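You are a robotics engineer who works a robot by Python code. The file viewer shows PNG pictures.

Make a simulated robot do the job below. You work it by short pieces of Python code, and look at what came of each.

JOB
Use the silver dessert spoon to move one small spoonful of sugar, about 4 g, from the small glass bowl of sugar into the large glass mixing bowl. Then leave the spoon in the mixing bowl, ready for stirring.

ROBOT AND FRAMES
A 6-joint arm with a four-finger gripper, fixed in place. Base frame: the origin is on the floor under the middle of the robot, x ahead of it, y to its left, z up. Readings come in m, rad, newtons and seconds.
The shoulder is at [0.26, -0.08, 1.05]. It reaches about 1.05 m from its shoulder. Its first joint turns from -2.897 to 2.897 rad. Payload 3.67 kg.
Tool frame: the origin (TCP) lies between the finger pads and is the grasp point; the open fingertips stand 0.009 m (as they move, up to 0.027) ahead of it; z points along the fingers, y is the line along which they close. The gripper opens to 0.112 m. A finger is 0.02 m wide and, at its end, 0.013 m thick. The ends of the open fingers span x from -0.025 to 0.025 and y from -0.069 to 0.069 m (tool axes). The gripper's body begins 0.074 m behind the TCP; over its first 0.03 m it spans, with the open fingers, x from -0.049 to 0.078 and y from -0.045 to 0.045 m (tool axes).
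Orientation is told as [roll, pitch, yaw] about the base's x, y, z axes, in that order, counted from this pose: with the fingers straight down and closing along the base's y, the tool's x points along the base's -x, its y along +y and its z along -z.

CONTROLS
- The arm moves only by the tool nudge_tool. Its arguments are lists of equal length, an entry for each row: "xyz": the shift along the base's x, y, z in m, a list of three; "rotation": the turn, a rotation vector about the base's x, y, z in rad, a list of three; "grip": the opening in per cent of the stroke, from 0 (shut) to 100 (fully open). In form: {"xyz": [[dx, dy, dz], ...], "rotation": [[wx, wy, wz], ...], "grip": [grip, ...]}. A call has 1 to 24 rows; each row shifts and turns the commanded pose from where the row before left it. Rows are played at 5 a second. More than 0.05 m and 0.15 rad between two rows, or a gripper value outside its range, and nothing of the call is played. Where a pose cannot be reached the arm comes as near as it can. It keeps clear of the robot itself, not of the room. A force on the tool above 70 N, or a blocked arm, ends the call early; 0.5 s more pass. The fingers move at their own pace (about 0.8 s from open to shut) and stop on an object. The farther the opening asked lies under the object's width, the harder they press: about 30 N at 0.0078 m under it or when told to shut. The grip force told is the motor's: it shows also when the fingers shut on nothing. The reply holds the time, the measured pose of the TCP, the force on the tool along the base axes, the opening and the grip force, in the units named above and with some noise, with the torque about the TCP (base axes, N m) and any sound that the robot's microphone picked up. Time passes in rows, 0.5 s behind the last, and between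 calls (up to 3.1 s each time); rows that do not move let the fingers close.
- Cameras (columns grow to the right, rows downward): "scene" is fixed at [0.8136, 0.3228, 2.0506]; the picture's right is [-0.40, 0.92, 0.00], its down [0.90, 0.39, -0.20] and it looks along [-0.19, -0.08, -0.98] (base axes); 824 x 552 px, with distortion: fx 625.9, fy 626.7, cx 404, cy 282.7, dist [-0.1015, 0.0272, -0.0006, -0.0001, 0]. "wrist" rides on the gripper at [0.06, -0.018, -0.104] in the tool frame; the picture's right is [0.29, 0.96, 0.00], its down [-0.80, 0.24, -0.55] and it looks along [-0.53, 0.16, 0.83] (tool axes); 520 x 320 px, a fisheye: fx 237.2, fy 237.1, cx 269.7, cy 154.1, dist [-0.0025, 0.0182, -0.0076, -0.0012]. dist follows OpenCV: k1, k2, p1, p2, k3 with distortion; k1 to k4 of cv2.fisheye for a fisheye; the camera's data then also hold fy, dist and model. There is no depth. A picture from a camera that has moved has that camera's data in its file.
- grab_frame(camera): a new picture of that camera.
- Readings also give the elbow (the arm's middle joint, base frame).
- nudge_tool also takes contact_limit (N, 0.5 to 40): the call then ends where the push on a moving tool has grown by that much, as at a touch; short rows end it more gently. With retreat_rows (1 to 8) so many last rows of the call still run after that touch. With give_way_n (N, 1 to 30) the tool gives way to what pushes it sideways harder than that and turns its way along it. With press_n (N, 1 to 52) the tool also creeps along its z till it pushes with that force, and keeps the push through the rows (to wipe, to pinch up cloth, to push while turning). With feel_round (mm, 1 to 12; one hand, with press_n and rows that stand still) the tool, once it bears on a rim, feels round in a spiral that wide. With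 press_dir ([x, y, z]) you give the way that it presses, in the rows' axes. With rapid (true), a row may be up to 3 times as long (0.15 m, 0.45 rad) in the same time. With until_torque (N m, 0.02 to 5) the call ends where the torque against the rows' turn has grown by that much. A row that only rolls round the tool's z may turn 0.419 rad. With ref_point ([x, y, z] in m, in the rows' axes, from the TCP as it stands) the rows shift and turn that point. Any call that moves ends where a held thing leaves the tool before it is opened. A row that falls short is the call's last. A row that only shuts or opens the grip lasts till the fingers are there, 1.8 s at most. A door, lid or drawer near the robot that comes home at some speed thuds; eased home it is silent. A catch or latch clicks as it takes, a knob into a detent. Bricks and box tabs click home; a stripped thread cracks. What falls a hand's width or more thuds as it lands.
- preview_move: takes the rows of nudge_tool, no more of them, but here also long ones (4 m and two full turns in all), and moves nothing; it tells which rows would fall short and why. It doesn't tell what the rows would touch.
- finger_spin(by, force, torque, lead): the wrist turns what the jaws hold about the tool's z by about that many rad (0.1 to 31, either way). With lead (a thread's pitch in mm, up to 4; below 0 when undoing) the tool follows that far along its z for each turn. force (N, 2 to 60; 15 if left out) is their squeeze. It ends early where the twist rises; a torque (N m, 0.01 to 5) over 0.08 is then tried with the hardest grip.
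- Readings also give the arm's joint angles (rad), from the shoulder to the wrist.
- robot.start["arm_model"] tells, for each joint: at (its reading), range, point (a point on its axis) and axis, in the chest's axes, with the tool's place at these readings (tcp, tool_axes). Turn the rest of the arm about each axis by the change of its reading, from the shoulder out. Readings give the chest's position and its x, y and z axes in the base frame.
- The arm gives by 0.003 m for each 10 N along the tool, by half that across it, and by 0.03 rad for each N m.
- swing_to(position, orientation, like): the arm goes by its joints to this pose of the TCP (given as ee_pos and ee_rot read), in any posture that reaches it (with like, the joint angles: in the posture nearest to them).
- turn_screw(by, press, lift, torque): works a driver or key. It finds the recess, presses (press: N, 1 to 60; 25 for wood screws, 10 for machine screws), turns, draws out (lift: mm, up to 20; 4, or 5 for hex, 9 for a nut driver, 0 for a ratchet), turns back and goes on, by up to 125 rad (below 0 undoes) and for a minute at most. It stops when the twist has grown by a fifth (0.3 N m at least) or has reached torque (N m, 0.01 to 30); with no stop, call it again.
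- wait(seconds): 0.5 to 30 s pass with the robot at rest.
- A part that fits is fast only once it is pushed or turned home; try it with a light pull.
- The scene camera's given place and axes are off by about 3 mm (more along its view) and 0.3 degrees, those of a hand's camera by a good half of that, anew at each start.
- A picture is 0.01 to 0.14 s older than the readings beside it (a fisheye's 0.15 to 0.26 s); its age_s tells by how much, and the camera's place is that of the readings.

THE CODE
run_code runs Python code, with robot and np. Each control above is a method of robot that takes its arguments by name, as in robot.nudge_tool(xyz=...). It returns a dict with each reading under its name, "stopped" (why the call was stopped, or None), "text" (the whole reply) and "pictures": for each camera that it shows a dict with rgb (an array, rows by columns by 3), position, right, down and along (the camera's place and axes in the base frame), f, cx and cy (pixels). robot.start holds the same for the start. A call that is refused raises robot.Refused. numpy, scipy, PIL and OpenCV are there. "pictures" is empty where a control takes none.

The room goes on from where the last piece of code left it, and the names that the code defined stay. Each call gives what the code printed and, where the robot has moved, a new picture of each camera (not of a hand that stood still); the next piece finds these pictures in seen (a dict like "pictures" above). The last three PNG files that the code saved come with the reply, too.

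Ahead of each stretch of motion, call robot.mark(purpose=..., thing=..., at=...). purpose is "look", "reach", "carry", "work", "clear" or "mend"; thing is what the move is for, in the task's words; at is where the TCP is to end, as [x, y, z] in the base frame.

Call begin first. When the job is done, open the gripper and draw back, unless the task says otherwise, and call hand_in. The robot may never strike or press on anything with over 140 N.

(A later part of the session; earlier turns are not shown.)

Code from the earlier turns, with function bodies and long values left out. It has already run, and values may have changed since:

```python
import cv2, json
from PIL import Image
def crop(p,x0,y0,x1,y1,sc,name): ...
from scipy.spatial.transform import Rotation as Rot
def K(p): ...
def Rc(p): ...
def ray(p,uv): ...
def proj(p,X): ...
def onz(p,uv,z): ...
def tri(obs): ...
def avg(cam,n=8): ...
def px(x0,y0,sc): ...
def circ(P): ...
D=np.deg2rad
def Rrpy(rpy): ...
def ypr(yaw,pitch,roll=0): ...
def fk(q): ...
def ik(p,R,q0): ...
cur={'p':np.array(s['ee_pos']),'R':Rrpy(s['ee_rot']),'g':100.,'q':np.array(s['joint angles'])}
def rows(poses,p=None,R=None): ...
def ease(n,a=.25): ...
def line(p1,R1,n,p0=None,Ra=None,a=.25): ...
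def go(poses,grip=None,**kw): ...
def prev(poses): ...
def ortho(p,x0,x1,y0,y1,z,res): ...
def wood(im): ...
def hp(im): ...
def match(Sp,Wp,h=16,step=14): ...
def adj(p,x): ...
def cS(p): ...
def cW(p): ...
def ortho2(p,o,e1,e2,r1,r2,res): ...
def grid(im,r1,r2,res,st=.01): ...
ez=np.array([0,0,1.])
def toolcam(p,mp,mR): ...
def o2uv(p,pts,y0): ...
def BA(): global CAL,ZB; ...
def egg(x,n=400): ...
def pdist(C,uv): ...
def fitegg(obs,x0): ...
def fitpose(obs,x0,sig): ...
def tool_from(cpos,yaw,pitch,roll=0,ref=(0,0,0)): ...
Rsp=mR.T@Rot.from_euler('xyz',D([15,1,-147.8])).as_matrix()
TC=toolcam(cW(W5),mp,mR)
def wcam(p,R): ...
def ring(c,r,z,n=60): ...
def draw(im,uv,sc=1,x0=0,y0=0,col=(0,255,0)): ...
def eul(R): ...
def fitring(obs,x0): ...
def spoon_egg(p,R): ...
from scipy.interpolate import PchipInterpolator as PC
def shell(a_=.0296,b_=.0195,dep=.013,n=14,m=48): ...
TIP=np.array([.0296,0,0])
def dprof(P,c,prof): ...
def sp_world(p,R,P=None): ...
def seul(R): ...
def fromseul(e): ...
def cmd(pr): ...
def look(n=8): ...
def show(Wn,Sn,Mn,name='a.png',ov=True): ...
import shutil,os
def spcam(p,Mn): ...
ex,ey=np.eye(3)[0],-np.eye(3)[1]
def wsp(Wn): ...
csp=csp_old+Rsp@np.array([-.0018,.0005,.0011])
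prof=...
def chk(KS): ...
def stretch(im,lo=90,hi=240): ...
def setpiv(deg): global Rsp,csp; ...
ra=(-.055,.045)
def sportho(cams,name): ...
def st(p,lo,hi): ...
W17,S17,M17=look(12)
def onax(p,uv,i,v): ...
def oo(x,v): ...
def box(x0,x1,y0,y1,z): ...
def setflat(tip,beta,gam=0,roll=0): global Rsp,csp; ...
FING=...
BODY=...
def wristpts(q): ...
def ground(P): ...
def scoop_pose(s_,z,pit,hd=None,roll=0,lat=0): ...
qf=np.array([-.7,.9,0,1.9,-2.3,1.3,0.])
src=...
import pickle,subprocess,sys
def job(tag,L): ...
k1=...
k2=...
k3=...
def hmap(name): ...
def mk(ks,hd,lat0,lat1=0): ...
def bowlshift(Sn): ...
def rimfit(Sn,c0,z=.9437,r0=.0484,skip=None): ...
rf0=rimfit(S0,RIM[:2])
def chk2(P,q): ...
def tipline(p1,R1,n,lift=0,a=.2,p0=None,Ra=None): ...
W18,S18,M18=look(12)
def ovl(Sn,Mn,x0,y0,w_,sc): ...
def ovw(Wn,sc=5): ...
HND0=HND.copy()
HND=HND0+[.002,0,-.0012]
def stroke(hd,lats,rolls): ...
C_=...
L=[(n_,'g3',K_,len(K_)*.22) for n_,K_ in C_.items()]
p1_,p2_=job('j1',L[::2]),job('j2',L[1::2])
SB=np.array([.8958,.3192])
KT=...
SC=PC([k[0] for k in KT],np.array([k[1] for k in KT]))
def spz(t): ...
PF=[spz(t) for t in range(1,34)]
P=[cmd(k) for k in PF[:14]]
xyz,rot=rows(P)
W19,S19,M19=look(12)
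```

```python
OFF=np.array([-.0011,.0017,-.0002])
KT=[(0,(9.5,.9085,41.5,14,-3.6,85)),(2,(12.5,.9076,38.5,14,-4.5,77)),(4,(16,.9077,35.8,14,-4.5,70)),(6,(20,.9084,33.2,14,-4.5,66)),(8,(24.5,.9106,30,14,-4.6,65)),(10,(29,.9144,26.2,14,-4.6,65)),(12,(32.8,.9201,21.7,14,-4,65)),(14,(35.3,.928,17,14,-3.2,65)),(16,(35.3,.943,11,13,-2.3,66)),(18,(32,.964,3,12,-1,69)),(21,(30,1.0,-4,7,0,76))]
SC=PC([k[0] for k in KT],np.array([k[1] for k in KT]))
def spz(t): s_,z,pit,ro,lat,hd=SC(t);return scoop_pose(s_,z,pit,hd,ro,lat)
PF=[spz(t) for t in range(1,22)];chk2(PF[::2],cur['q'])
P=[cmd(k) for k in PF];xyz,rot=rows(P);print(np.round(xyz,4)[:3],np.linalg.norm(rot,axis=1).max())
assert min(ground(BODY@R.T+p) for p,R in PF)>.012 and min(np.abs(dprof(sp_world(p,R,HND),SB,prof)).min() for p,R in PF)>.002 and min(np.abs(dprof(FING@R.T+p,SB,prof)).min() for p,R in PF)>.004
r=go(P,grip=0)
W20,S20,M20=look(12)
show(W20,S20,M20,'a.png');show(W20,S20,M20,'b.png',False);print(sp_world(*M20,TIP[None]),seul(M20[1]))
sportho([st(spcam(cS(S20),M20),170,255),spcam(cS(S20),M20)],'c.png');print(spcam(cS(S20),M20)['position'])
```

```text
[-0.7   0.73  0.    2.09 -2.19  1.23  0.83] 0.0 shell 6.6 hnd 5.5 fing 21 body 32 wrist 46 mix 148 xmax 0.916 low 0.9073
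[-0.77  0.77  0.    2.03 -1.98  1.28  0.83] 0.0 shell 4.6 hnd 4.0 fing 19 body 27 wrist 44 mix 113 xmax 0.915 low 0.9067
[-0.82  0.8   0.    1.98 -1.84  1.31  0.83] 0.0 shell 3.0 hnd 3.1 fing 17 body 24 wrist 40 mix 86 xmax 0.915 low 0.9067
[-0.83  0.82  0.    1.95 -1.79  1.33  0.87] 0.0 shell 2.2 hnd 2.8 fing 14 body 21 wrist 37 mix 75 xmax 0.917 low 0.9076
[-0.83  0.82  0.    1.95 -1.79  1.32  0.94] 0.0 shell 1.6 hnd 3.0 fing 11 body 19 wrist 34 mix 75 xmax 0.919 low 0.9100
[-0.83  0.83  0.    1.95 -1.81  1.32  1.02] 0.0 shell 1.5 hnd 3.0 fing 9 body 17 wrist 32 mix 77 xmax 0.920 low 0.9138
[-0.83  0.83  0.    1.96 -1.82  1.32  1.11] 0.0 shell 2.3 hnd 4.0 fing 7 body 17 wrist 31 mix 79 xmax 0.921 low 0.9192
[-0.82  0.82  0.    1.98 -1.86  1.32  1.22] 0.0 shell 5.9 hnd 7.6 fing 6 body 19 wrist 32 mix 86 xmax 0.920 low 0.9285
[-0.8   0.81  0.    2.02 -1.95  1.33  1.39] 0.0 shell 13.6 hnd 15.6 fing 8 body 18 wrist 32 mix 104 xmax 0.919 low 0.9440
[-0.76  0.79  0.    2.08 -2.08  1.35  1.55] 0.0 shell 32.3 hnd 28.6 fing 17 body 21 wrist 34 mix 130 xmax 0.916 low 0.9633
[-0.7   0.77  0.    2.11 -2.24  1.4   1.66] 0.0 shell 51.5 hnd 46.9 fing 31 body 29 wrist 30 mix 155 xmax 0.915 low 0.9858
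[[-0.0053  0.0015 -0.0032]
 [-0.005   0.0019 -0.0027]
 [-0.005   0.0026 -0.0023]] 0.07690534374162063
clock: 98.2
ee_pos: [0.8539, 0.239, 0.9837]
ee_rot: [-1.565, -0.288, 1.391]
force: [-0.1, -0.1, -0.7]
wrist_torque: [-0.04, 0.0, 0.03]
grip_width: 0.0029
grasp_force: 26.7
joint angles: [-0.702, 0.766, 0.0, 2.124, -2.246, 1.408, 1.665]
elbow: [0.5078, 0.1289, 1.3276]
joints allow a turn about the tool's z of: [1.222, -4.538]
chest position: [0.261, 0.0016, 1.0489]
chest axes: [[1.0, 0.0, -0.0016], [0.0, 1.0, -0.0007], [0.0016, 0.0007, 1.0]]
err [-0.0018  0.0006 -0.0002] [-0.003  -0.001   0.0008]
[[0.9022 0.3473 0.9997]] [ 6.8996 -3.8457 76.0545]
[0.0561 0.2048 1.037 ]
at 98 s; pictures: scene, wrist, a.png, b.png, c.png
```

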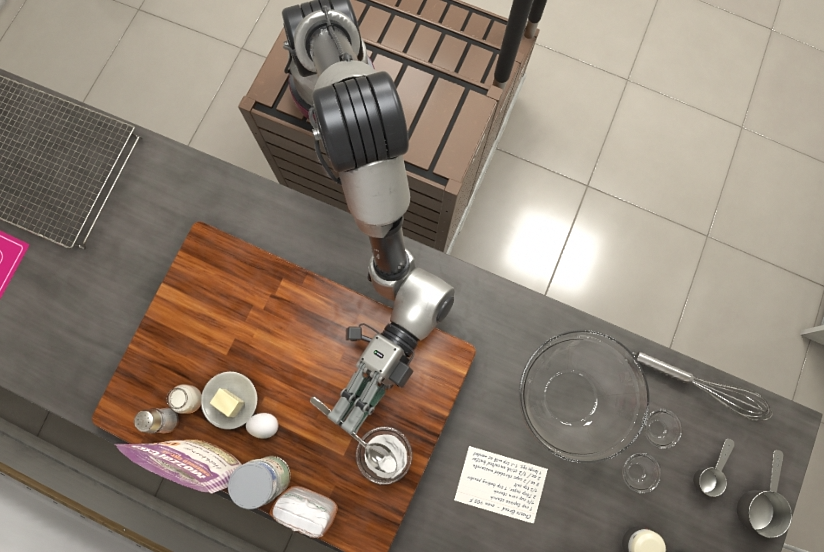

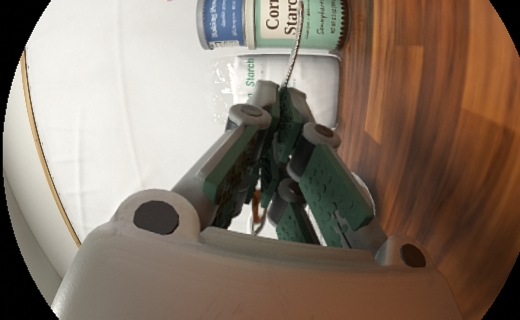

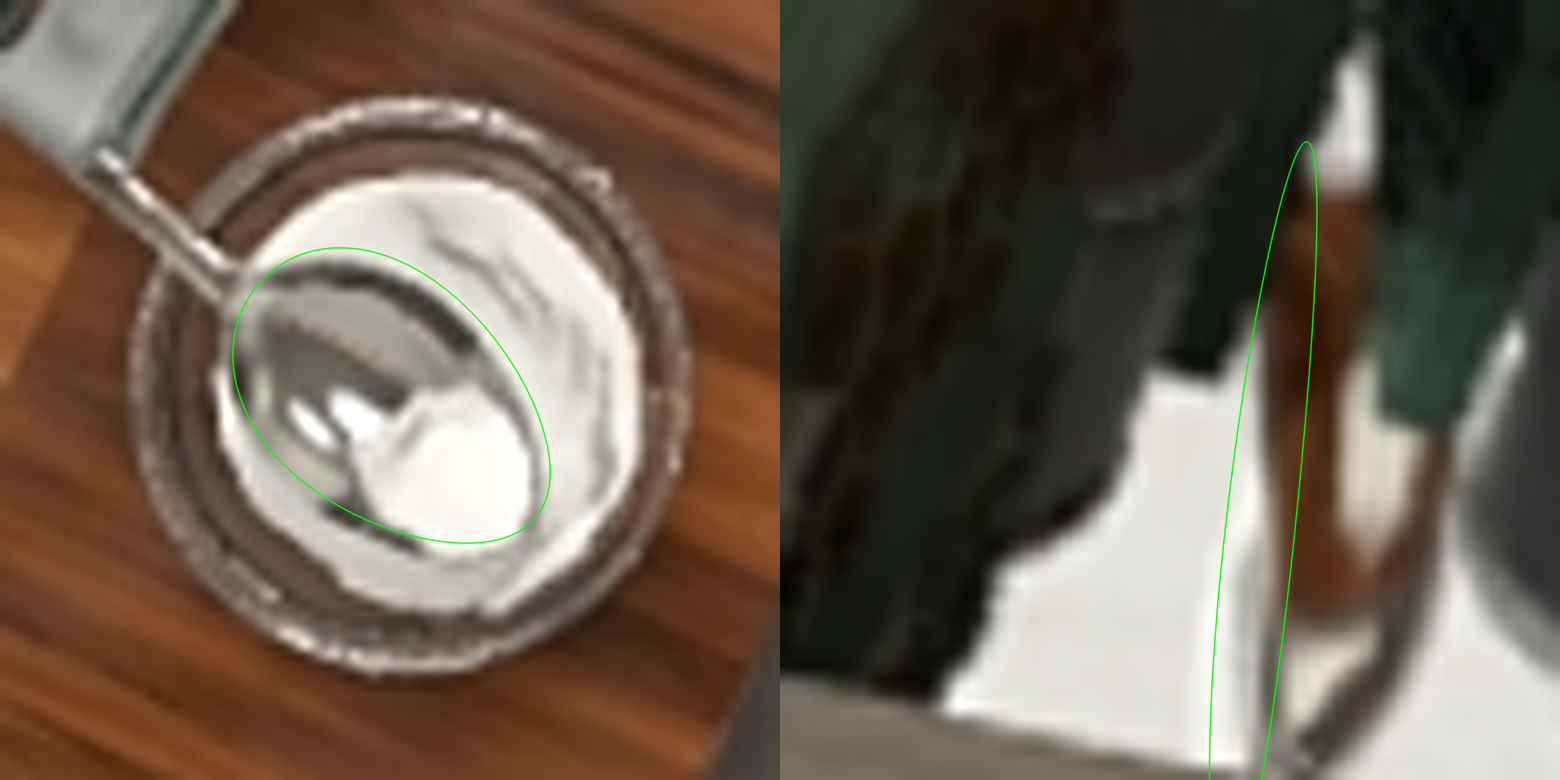

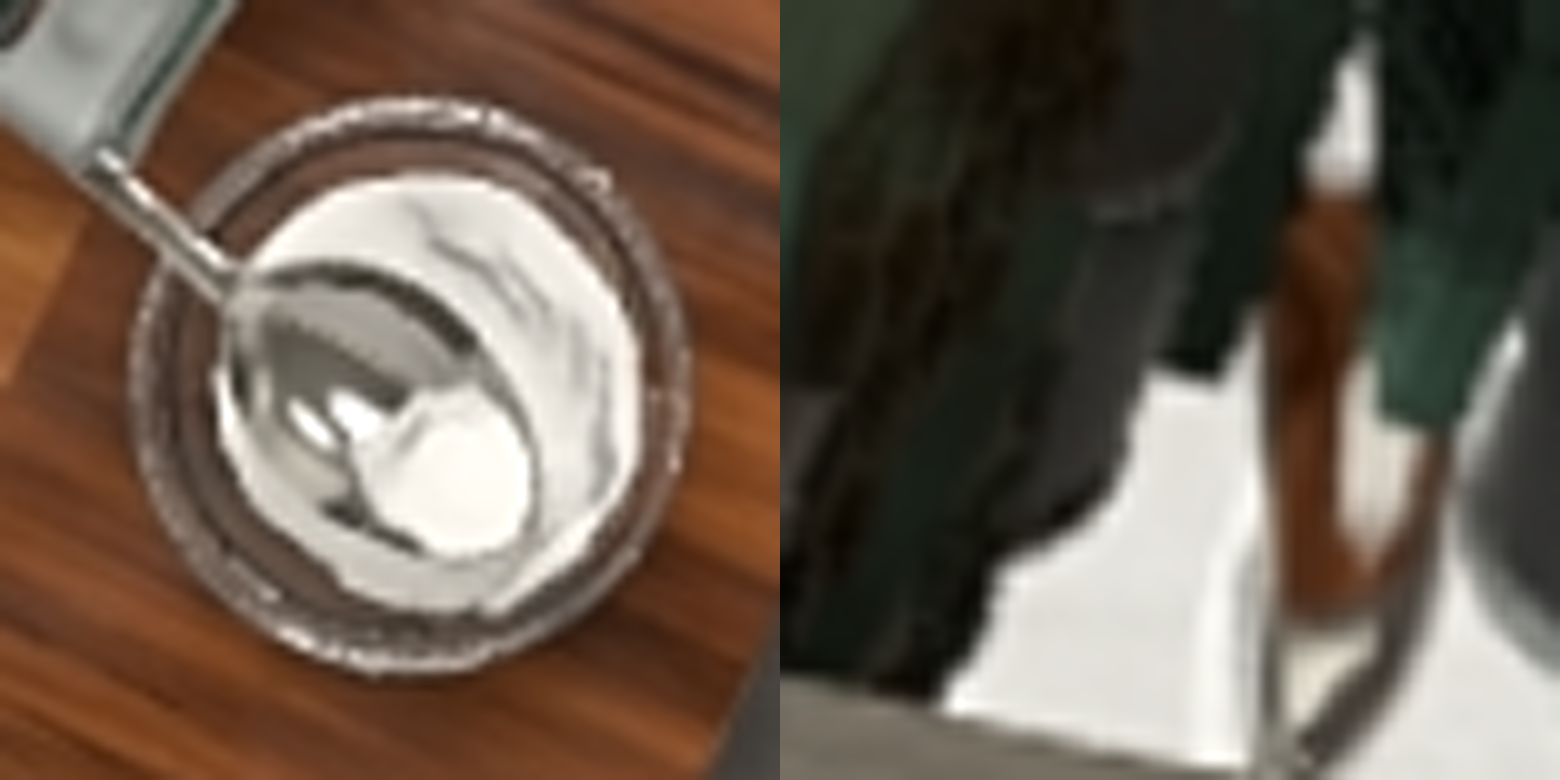

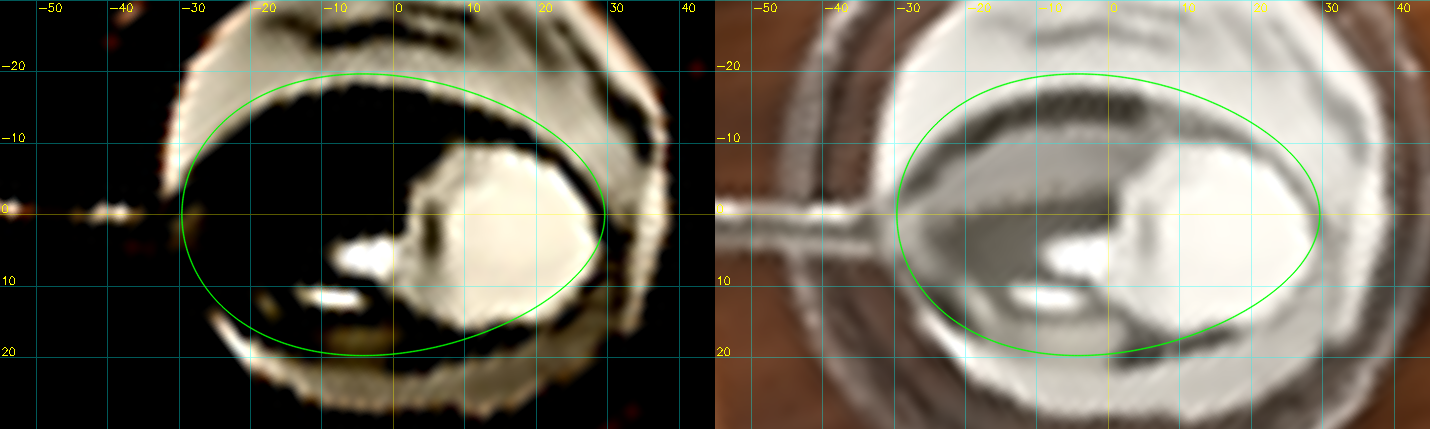

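```python
k4=[(t,(s_,z,p_,np.interp(t,[-2,2],[72,85]),ro,lat)) for t,(s_,z,p_,ro,lat) in [(0,(-23.5,.936,80,11,2)),(2,(-21.5,.918,80,14,1)),(4,(-18,.9094,76,14,0)),(6,(-12.7,.9081,67,14,-1)),(8,(-5,.9081,57,14,-2)),(10,(2.5,.9082,47.5,14,-3))]]+[(t+12,(s_,z,p_,hd,ro,lat)) for t,(s_,z,p_,ro,lat,hd) in KT[:-1]]+[(32,(31,.966,-4,76,7,0))]
src2=src.replace("def run(X,r,KT,T,mu=.27,muw=.45,mus=.55)","def run(X,r,KT,T,mu=float(os.environ.get('MU',.27)),muw=.5,mus=.5)").replace("[:1750]","[:int(os.environ.get('NP',1750))]")
open('mygrains.py','w').write(src2)
def hist(pf): return [(pf+'0',None,None,.5),(pf+'1',pf+'0',k1,2.2),(pf+'2',pf+'1',k2,3.3),(pf+'3',pf+'2',k3,2.2),(pf+'4',pf+'3',k4,3.4)]
os.environ.update(MU='.27',NP='1750');p1_=job('j1',hist('u'))
os.environ.update(MU='.5',NP='1500');p2_=job('j2',hist('v'))
p1_.wait(100);p2_.wait(30);print(open('j1.out').read(),open('j2.out').read())
def loadim(name,k):
    X,r=pickle.load(open(name+'.pk','rb'));m=X[:,2]>36;s_,z,pit,hd,roll,lat=k;R=Rot.from_euler('xyz',[roll,pit,hd],degrees=True).as_matrix();h=D(hd)
    C=np.array([s_*np.cos(h)-lat*np.sin(h),s_*np.sin(h)+lat*np.cos(h),(z-.9)*1e3])-R[:,0]*29.6;Y=(X[m]-C)@R
    im=np.zeros((360,360,3),np.uint8)
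    for y,rr in zip(Y,r[m]):
        cv2.circle(im,(int(180+5*y[0]),int(120-5*y[1])),int(5*rr),(255,255,255),-1);cv2.circle(im,(int(180+5*y[0]),int(300-5*y[2])),int(5*rr),(255,255,255),-1)
    eg=egg(np.r_[0,0,0,0,0,0,29.6,19.5,.15]);draw(im,np.c_[180+5*eg[:,0],120+5*eg[:,1]]);draw(im,np.array([(30,300),(330,300)]));draw(im,np.array([(180,0),(180,360)]));return im
rows_=[]
for pf in 'uv':
    rows_.append(np.hstack([loadim(pf+'1',k1[-1][1]),loadim(pf+'2',k2[-1][1]),loadim(pf+'4',k4[-1][1]),cv2.applyColorMap(cv2.resize(np.clip((hmap(pf+'4')-5)/22*255,0,255).astype(np.uint8),None,fx=4,fy=4),cv2.COLORMAP_JET)[...,::-1]]));print(hmap(pf+'0')[25:65,25:65].mean())
Image.fromarray(np.vstack(rows_)).save('a.png')
q=st(wsp(W20),120,255);rz=(-.015,.018)
Image.fromarray(np.vstack([grid(ortho2(q,np.zeros(3),ex,-ez,ra,rz,.0001),ra,rz,.0001,.005),grid(ortho2(wsp(W18),np.zeros(3),ex,-ez,ra,rz,.0001),ra,rz,.0001,.005)])).save('b.png');print(q['position'])
```

```text
u0 0.0
u1 1.3
u2 3.4
u3 0.05
u4 3.92
 v0 0.0
v1 1.23
v2 3.12
v3 0.04
v4 4.31

17.2316713352365
17.42776789220472
[-0.1561  0.1183 -0.0172]
at 98 s; pictures: a.png, b.png
```

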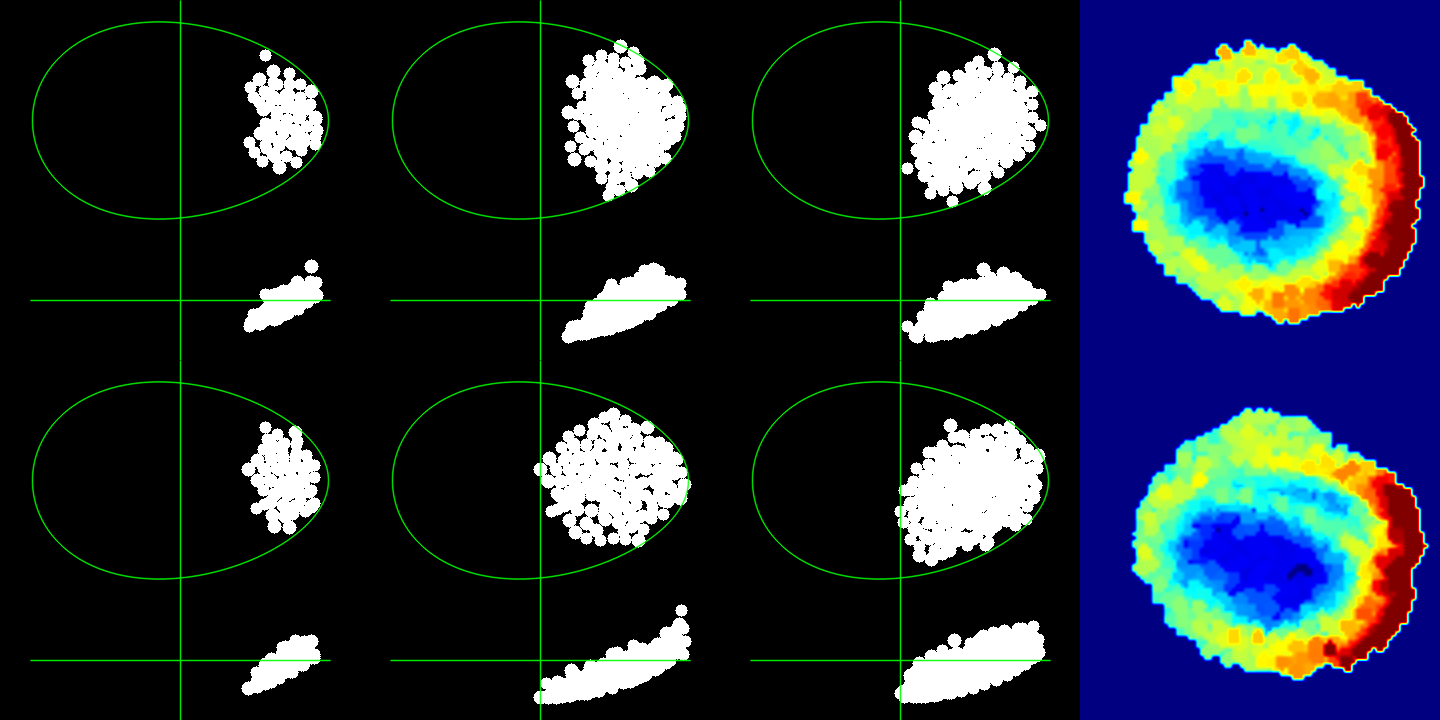

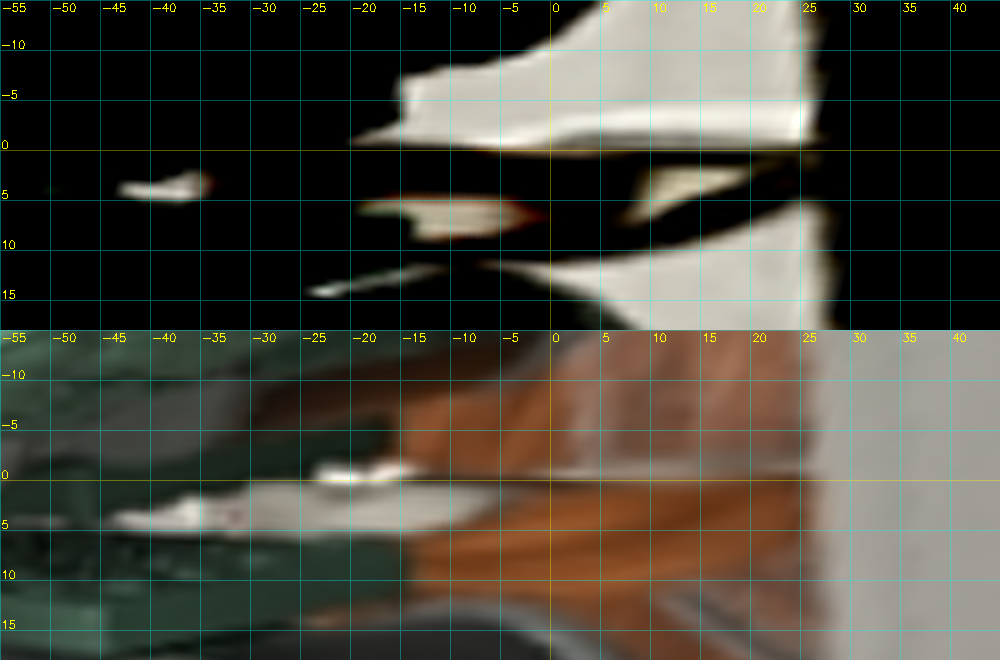

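```python
def inner(x,y,dep):
    rho=np.sqrt((x/28.8)**2+(y/(18.7*(1-.15*x/28.8)))**2).clip(0,1);kk=np.sin(D(50));return -dep*(np.sqrt(1-(rho*kk)**2)-np.sqrt(1-kk*kk))/(1-np.sqrt(1-kk*kk))
def vol(poly,dep,slope,cap,edge=1.):
    poly=np.array(poly,float);pp=np.vstack([np.linspace(poly[i],poly[(i+1)%len(poly)],12,endpoint=False) for i in range(len(poly))])
    g=np.arange(-30,30,.5);U,V=np.meshgrid(g,g,indexing='ij');ins=np.array([cv2.pointPolygonTest(poly.astype(np.float32),(float(u_),float(v_)),False)>=0 for u_,v_ in zip(U.ravel(),V.ravel())]);x,y=U.ravel()[ins],V.ravel()[ins]
    top=(inner(pp[:,0],pp[:,1],dep)+edge+slope*np.hypot(x[:,None]-pp[:,0],y[:,None]-pp[:,1])).min(1);top=np.minimum(top,cap(x+1.4*y)-.145*y)
    return len(x)*.25,np.maximum(top-inner(x,y,dep),0).sum()*.25/1e3,top.max()
poly=[(x,-(v-2)) for x,v in [(0,10),(2,2),(2.5,-4),(8,-10),(15,-10),(21,-7.5),(26,-2),(28.5,4),(26,10),(20,15),(11,16.3),(5,13.5)]]
cap=lambda xa:np.interp(xa,[-10,-3,5,15,25,40],[0,1,3.3,4.3,4.8,4.8])
for dep in (8.5,9.5,10.3):
    print(dep,[np.round(vol(poly,dep,sl,cap),2) for sl in (.8,1.1,1.5)])
def envvol(name,k):
    X,r=pickle.load(open(name+'.pk','rb'));m=X[:,2]>36;s_,z,pit,hd,roll,lat=k;R=Rot.from_euler('xyz',[roll,pit,hd],degrees=True).as_matrix();h=D(hd)
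    C=np.array([s_*np.cos(h)-lat*np.sin(h),s_*np.sin(h)+lat*np.cos(h),(z-.9)*1e3])-R[:,0]*29.6;Y=(X[m]-C)@R
    g=np.arange(-30,30,.5);U,V=np.meshgrid(g,g,indexing='ij');H=np.full(U.shape,-99.)
    for y,rr in zip(Y,r[m]): d2=(U-y[0])**2+(V-y[1])**2;H=np.maximum(H,np.where(d2<rr*rr,y[2]+np.sqrt(np.abs(rr*rr-d2)),-99))
    return (H>-99).sum()*.25,np.maximum(H-inner(U,V,9),0).sum()*.25/1e3
print(envvol('u4',k4[-1][1]),envvol('v4',k4[-1][1]),envvol('u2',k2[-1][1]))
Image.fromarray(np.hstack([cv2.resize(stretch(ortho(cS(p),SB[0]-.05,SB[0]+.05,SB[1]-.05,SB[1]+.05,.917,.0002),170,255),None,fx=1,fy=1) for p in (S18,S19,S20)])).save('a.png')
```

```text
8.5 [array([556.25,   2.95,   4.99]), array([556.25,   3.46,   5.1 ]), array([556.25,   3.83,   5.18])]
9.5 [array([556.25,   2.98,   4.99]), array([556.25,   3.57,   5.1 ]), array([556.25,   3.99,   5.18])]
10.3 [array([556.25,   2.99,   4.99]), array([556.25,   3.64,   5.1 ]), array([556.25,   4.12,   5.18])]
(np.float64(548.75), np.float64(3.3120428499891137)) (np.float64(596.25), np.float64(3.7636392882155425)) (np.float64(506.25), np.float64(2.870959258281194))
at 98 s; pictures: a.png
```

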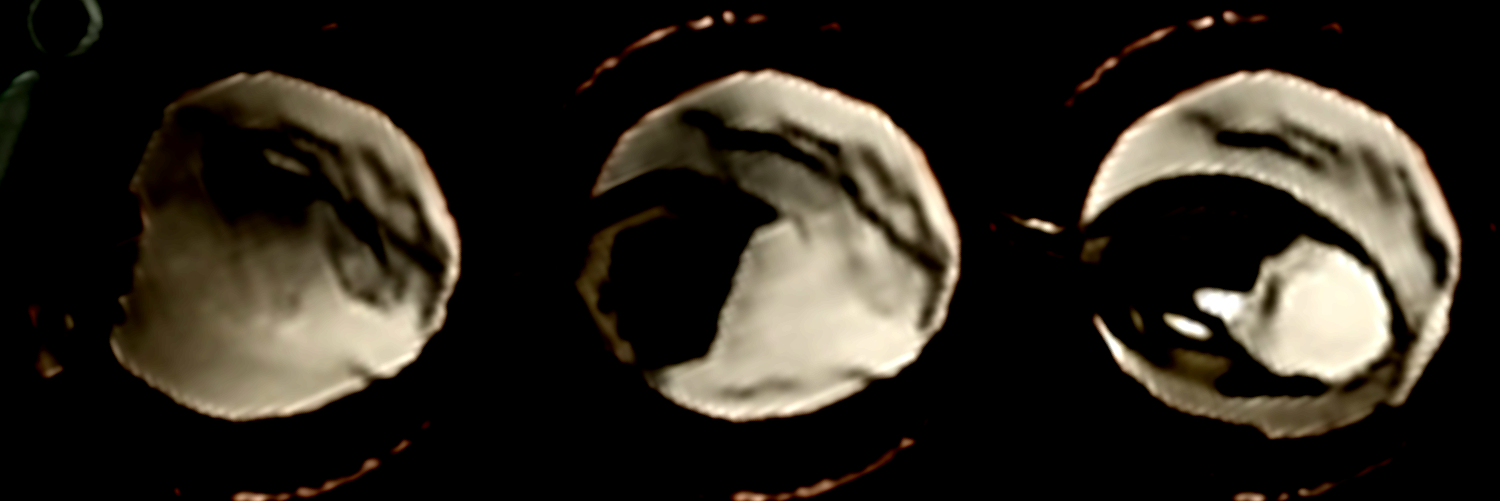

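```python
def topup(hd,lat0,lat1,s0,tilt=-20,roll=14):
    pit=lambda s_:np.interp(s_,[-14,-6.5,1,8,12.5,16,20],[67,57,47.5,41.5,38.3,35.8,33.2])
    K_=[(0,(31,.966,-4,76,7,0))]
    if tilt: K_+=[(3,(28,.985,tilt,(2*76+hd)/3,7,0)),(4.5,(28,.985,tilt,(2*76+hd)/3,7,0))]
    t=K_[-1][0]+(4 if tilt else 2);K_+=[(t,(22,.952,15,hd,12,lat0*.5)),(t+3,(s0-1,.922,pit(s0)-2,hd,roll,lat0))];t+=5
    for s_ in [s0]+[x for x in (1,8,13) if x>s0+2]: K_.append((t,(s_,.9077,pit(s_),hd,roll,lat0)));t+=2
    for rr,z,p_ in [(20.5,.9084,33.2),(25,.9106,30),(29.4,.9144,26.2),(33,.9201,21.7),(35.5,.928,17),(35.5,.943,11),(32,.964,3)]:
        la=np.interp(rr,[18,30],[lat0,lat1]) if z<.95 else lat1*.5;s_=np.sqrt(rr*rr-la*la);K_.append((t,(s_,z,p_+(rr-s_)*.9,hd,roll,la)));t+=2
    return K_
CC={'nt65':topup(65,-4.5,-4.5,8,0),'t65':topup(65,-4.5,-4.5,8),'nt95':topup(95,2,2,8,0),'t95':topup(95,2,2,8),'t95_13':topup(95,2,2,13),'t90L':topup(90,9,7,1),'t85L':topup(85,12,4,-5),'t80R':topup(80,-11,-11,1),'t95L':topup(95,8,11,8)}
def batch(CC):
    os.environ.update(MU='.27');a_=job('j1',[('u'+n_,'u4',K_,K_[-1][0]*.085) for n_,K_ in CC.items()])
    os.environ.update(MU='.5');b_=job('j2',[('v'+n_,'v4',K_,K_[-1][0]*.085) for n_,K_ in CC.items()]);return a_,b_
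p1_,p2_=batch(CC)
try: p1_.wait(110)
except Exception: pass
print(open('j1.out').read(),open('j2.out').read())
```

```text
unt65 3.9
ut65 4.54
unt95 4.22
ut95 4.86
ut95_13 4.77
ut90L 4.74
ut85L 4.71
ut80R 4.52
ut95L 4.83
 vnt65 4.14
vt65 4.58
vnt95 4.72
vt95 5.07
vt95_13 5.07
vt90L 5.76
vt85L 5.94
vt80R 4.81
vt95L 5.21
at 98 s; pictures: none, as the robot has not moved
```

```python
OFF=np.array([-.0015,.0008,-.0002])
PT=tipline(*cmd(scoop_pose(28,1.04,-21,82,9,0)),5,a=.4);chk2(PT,cur['q'])
assert min(ground(BODY@R.T+p) for p,R in PT)>.02
robot.mark(purpose="work",thing="sugar in the silver dessert spoon",at=PT[-1][0].tolist())
r=go(PT,grip=0)
W21,S21,M21=look(12)
show(W21,S21,M21,'b.png',False)
sportho([st(spcam(cS(S21),M21),170,255),spcam(cS(S21),M21)],'c.png');print(spcam(cS(S21),M21)['position'],rimfit(S21,SB)-rf0)
```

```text
[-0.69  0.77  0.    2.12 -2.26  1.4   1.69] 0.0 shell 52.9 hnd 48.5 fing 32 body 30 wrist 31 mix 159 xmax 0.916 low 0.9885
[-0.68  0.76  0.    2.12 -2.3   1.38  1.77] 0.0 shell 58.9 hnd 51.0 fing 35 body 31 wrist 32 mix 166 xmax 0.916 low 0.9959
[-0.66  0.75  0.    2.13 -2.36  1.36  1.88] 0.0 shell 67.2 hnd 53.1 fing 38 body 32 wrist 34 mix 173 xmax 0.916 low 1.0056
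[-0.64  0.74  0.    2.13 -2.41  1.35  1.96] 0.0 shell 73.5 hnd 53.7 fing 39 body 34 wrist 35 mix 178 xmax 0.917 low 1.0127
[-0.64  0.74  0.    2.13 -2.42  1.35  1.98] 0.0 shell 75.7 hnd 53.7 fing 39 body 34 wrist 35 mix 180 xmax 0.917 low 1.0151
clock: 99.6
ee_pos: [0.8633, 0.2444, 0.99]
ee_rot: [-1.549, -0.586, 1.5]
force: [0.1, 0.9, -0.9]
wrist_torque: [-0.06, 0.05, 0.01]
grip_width: 0.0029
grasp_force: 25.8
joint angles: [-0.641, 0.737, 0.0, 2.14, -2.421, 1.353, 1.984]
elbow: [0.5122, 0.1089, 1.3386]
joints allow a turn about the tool's z of: [0.873, -4.887]
chest position: [0.261, 0.0015, 1.0489]
chest axes: [[1.0, 0.0001, -0.0016], [-0.0001, 1.0, -0.0006], [0.0016, 0.0006, 1.0]]
err [-0.0021  0.0014 -0.0012] [-0.0032 -0.0019  0.0038]
[0.3572 0.2264 0.937 ] [-0.0008 -0.      0.0002]
at 100 s; pictures: scene, wrist, b.png, c.png
```

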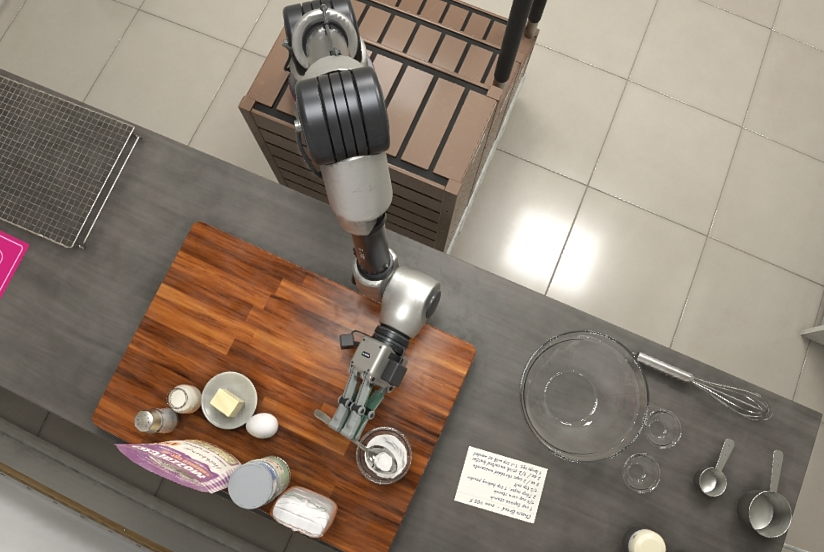

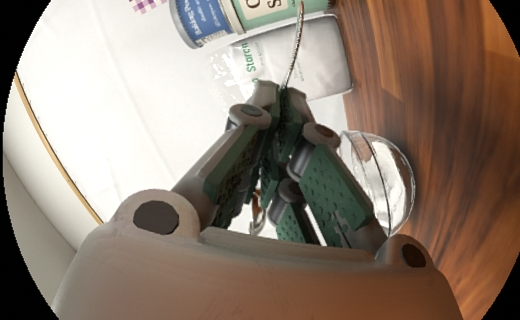

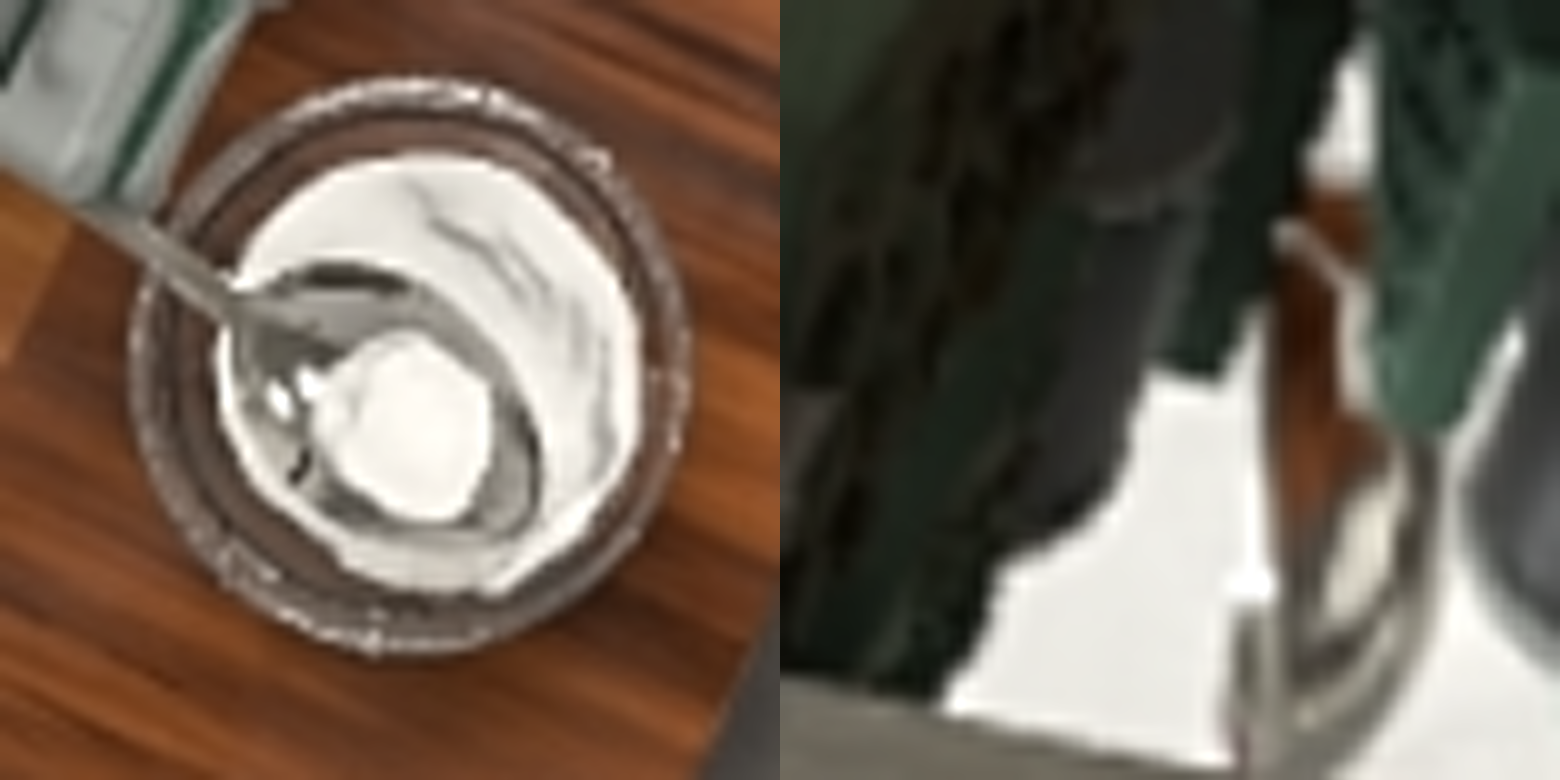

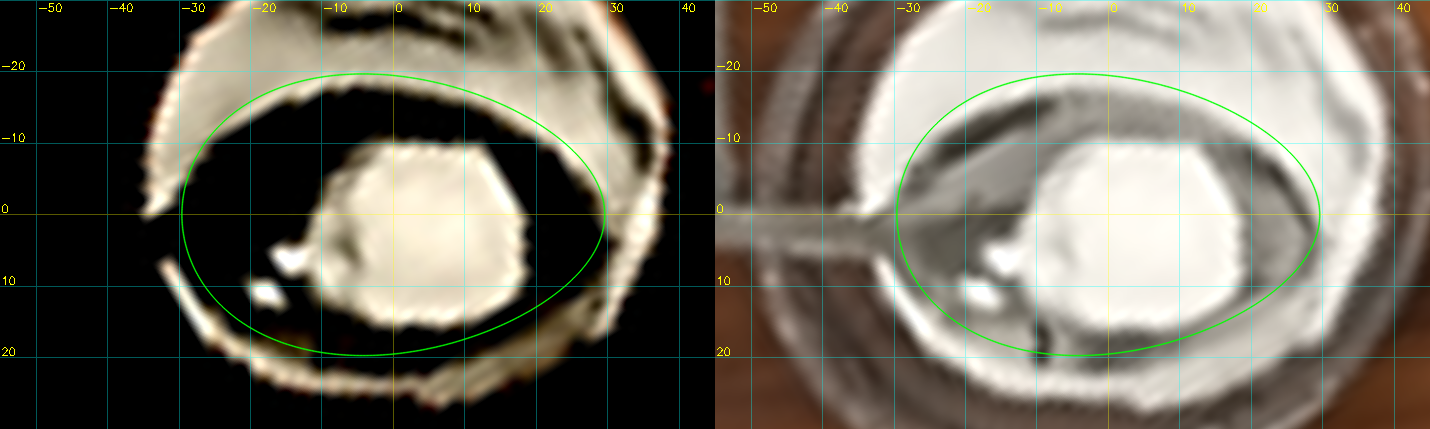

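```python
SH=shell(dep=.0115);SH[:,2]+=.0023*(np.clip(SH[:,0],0,1)/.0296)**2;SP=np.vstack([SH,HND]);TIP=np.array([.0296,0,.0023])
csp=csp+Rsp@np.array([0,-.0012,0])
OFF=np.array([-.0014,.0015,-.0003])
tp=sp_world(cur['p']+OFF,cur['R'],TIP[None])[0];h_=np.array([np.cos(D(82)),np.sin(D(82))]);s0=(tp[:2]-SB)@h_*1e3;l0=(tp[:2]-SB)@[-h_[1],h_[0]]*1e3
KT=[(0,(s0,tp[2],-21,9,l0,82)),(1,(27,1.033,-17,9.3,0,82.7)),(3,(25,1.003,-3,11,1,85)),(6,(19,.958,19,13,3.5,89)),(8,(12,.933,33,14,5,91)),(10,(6,.917,41.5,14,6,92)),(12,(7,.9082,42.3,14,6,92)),(14,(13,.9082,38,14,6,92)),(16,(19.5,.9091,34,14,6,92)),(18,(24.6,.9113,30.5,14,6,92)),(20,(29.2,.915,26.6,14,6,92)),(22,(33,.9208,22.2,14,6,92)),(24,(35.6,.9288,17.5,14,5.5,92)),(26,(35.3,.944,11.3,13,4,91.5)),(28,(32,.966,3,12,2,90)),(31,(30,1.0,-6,8,0,88))]
SC=PC([k[0] for k in KT],np.array([k[1] for k in KT]))
PF=[spz(t) for t in range(1,32)];chk2(PF[::2],cur['q'])
P=[cmd(k) for k in PF];xyz,rot=rows(P);mx=np.linalg.norm(rot,axis=1).max();print(mx)
assert mx<.15 and min(ground(BODY@R.T+p) for p,R in PF)>.012 and min(np.abs(dprof(sp_world(p,R,HND),SB,prof)).min() for p,R in PF)>.0018 and min(np.abs(dprof(FING@R.T+p,SB,prof)).min() for p,R in PF)>.004
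robot.mark(purpose="work",thing="sugar in the small glass bowl",at=PF[-1][0].tolist())
r=go(P[:12],grip=0)
S22=robot.grab_frame(camera='scene')['pictures']['scene'];M22=(cur['mp'].copy(),cur['mR'].copy())
assert not r['stopped'] and abs(r['grip_width']-.0029)<.0005 and np.linalg.norm(r['force'])<2.5
r=go(P[12:],grip=0)
W23,S23,M23=look(12)
show(W23,S23,M23,'b.png',False)
sportho([st(spcam(cS(S23),M23),170,255),spcam(cS(S23),M23),spcam(cS(S20),M20),spcam(cS(S22),M22)],'c.png');print(rimfit(S23,SB)-rf0)
Image.fromarray(np.vstack([grid(ortho2(st(wsp(Wn),120,255),np.zeros(3),ex,-ez,ra,rz,.0001),ra,rz,.0001,.005) for Wn in (W20,W21,W23)])).save('a.png')
```

```text
[-0.63  0.73  0.    2.15 -2.44  1.34  1.92] 0.0 shell 69.9 hnd 53.4 fing 40 body 34 wrist 38 mix 186 xmax 0.915 low 1.0088
[-0.59  0.7   0.    2.17 -2.5   1.28  1.69] 0.0 shell 51.0 hnd 50.0 fing 38 body 39 wrist 47 mix 204 xmax 0.913 low 0.9874
[-0.57  0.68  0.    2.18 -2.54  1.22  1.43] 0.0 shell 32.4 hnd 35.1 fing 34 body 48 wrist 55 mix 213 xmax 0.911 low 0.9639
[-0.57  0.67  0.    2.18 -2.53  1.18  1.16] 0.0 shell 17.5 hnd 21.2 fing 33 body 46 wrist 62 mix 211 xmax 0.910 low 0.9410
[-0.58  0.67  0.    2.17 -2.51  1.17  0.94] 0.0 shell 8.0 hnd 11.0 fing 32 body 44 wrist 62 mix 206 xmax 0.909 low 0.9228
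[-0.58  0.68  0.    2.16 -2.5   1.18  0.88] 0.0 shell 4.9 hnd 4.2 fing 27 body 37 wrist 56 mix 203 xmax 0.909 low 0.9105
[-0.58  0.7   0.    2.16 -2.51  1.19  0.91] 0.0 shell 5.7 hnd 3.4 fing 23 body 32 wrist 51 mix 203 xmax 0.909 low 0.9073
[-0.58  0.71  0.    2.15 -2.53  1.19  1.01] 0.0 shell 4.3 hnd 2.3 fing 18 body 25 wrist 45 mix 204 xmax 0.909 low 0.9070
[-0.58  0.72  0.    2.15 -2.54  1.2   1.08] 0.0 shell 2.9 hnd 2.1 fing 15 body 21 wrist 41 mix 205 xmax 0.909 low 0.9078
[-0.58  0.73  0.    2.15 -2.56  1.2   1.15] 0.0 shell 1.9 hnd 2.1 fing 12 body 18 wrist 38 mix 205 xmax 0.909 low 0.9099
[-0.57  0.73  0.    2.15 -2.57  1.2   1.23] 0.0 shell 1.7 hnd 2.2 fing 9 body 17 wrist 35 mix 207 xmax 0.908 low 0.9135
[-0.57  0.74  0.    2.15 -2.59  1.2   1.32] 0.0 shell 2.2 hnd 3.4 fing 7 body 17 wrist 33 mix 209 xmax 0.909 low 0.9189
[-0.55  0.74  0.    2.15 -2.62  1.21  1.42] 0.0 shell 5.8 hnd 6.8 fing 7 body 19 wrist 33 mix 214 xmax 0.910 low 0.9281
[-0.55  0.74  0.    2.16 -2.63  1.24  1.56] 0.0 shell 14.8 hnd 15.3 fing 8 body 18 wrist 31 mix 218 xmax 0.912 low 0.9440
[-0.55  0.75  0.    2.16 -2.62  1.28  1.69] 0.0 shell 33.3 hnd 27.4 fing 16 body 19 wrist 30 mix 217 xmax 0.913 low 0.9630
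[-0.56  0.76  0.    2.15 -2.59  1.35  1.78] 0.0 shell 48.3 hnd 41.5 fing 28 body 24 wrist 26 mix 211 xmax 0.915 low 0.9828
0.13489335694392507
clock: 102.7
ee_pos: [0.8691, 0.2327, 0.9824]
ee_rot: [-1.41, 0.508, 1.647]
force: [0.2, -0.6, 0.2]
wrist_torque: [0.04, -0.03, 0.0]
grip_width: 0.0029
grasp_force: 27.0
joint angles: [-0.583, 0.681, 0.0, 2.168, -2.513, 1.19, 0.887]
elbow: [0.5089, 0.0843, 1.3519]
joints allow a turn about the tool's z of: [2.094, -3.84]
chest position: [0.261, 0.0014, 1.0489]
chest axes: [[1.0, 0.0, -0.0016], [0.0, 1.0, -0.0005], [0.0016, 0.0005, 1.0]]
err [-0.0017  0.0009  0.0003] [ 0.003  -0.0022  0.0044]
clock: 107.5
ee_pos: [0.8708, 0.233, 0.9779]
ee_rot: [-1.549, -0.32, 1.6]
force: [2.1, 0.7, -0.1]
wrist_torque: [-0.06, 0.01, -0.04]
grip_width: 0.0029
grasp_force: 25.8
joint angles: [-0.56, 0.749, 0.0, 2.161, -2.602, 1.353, 1.775]
elbow: [0.5298, 0.0889, 1.3319]
joints allow a turn about the tool's z of: [1.222, -4.712]
chest position: [0.261, 0.0014, 1.0489]
chest axes: [[1.0, -0.0001, -0.0016], [0.0001, 1.0, -0.0005], [0.0016, 0.0005, 1.0]]
err [-0.0009  0.0004 -0.0003] [-0.0067 -0.0017  0.0037]
[-0.0008 -0.0001  0.0002]
at 108 s; pictures: scene, wrist, b.png, c.png, a.png
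```

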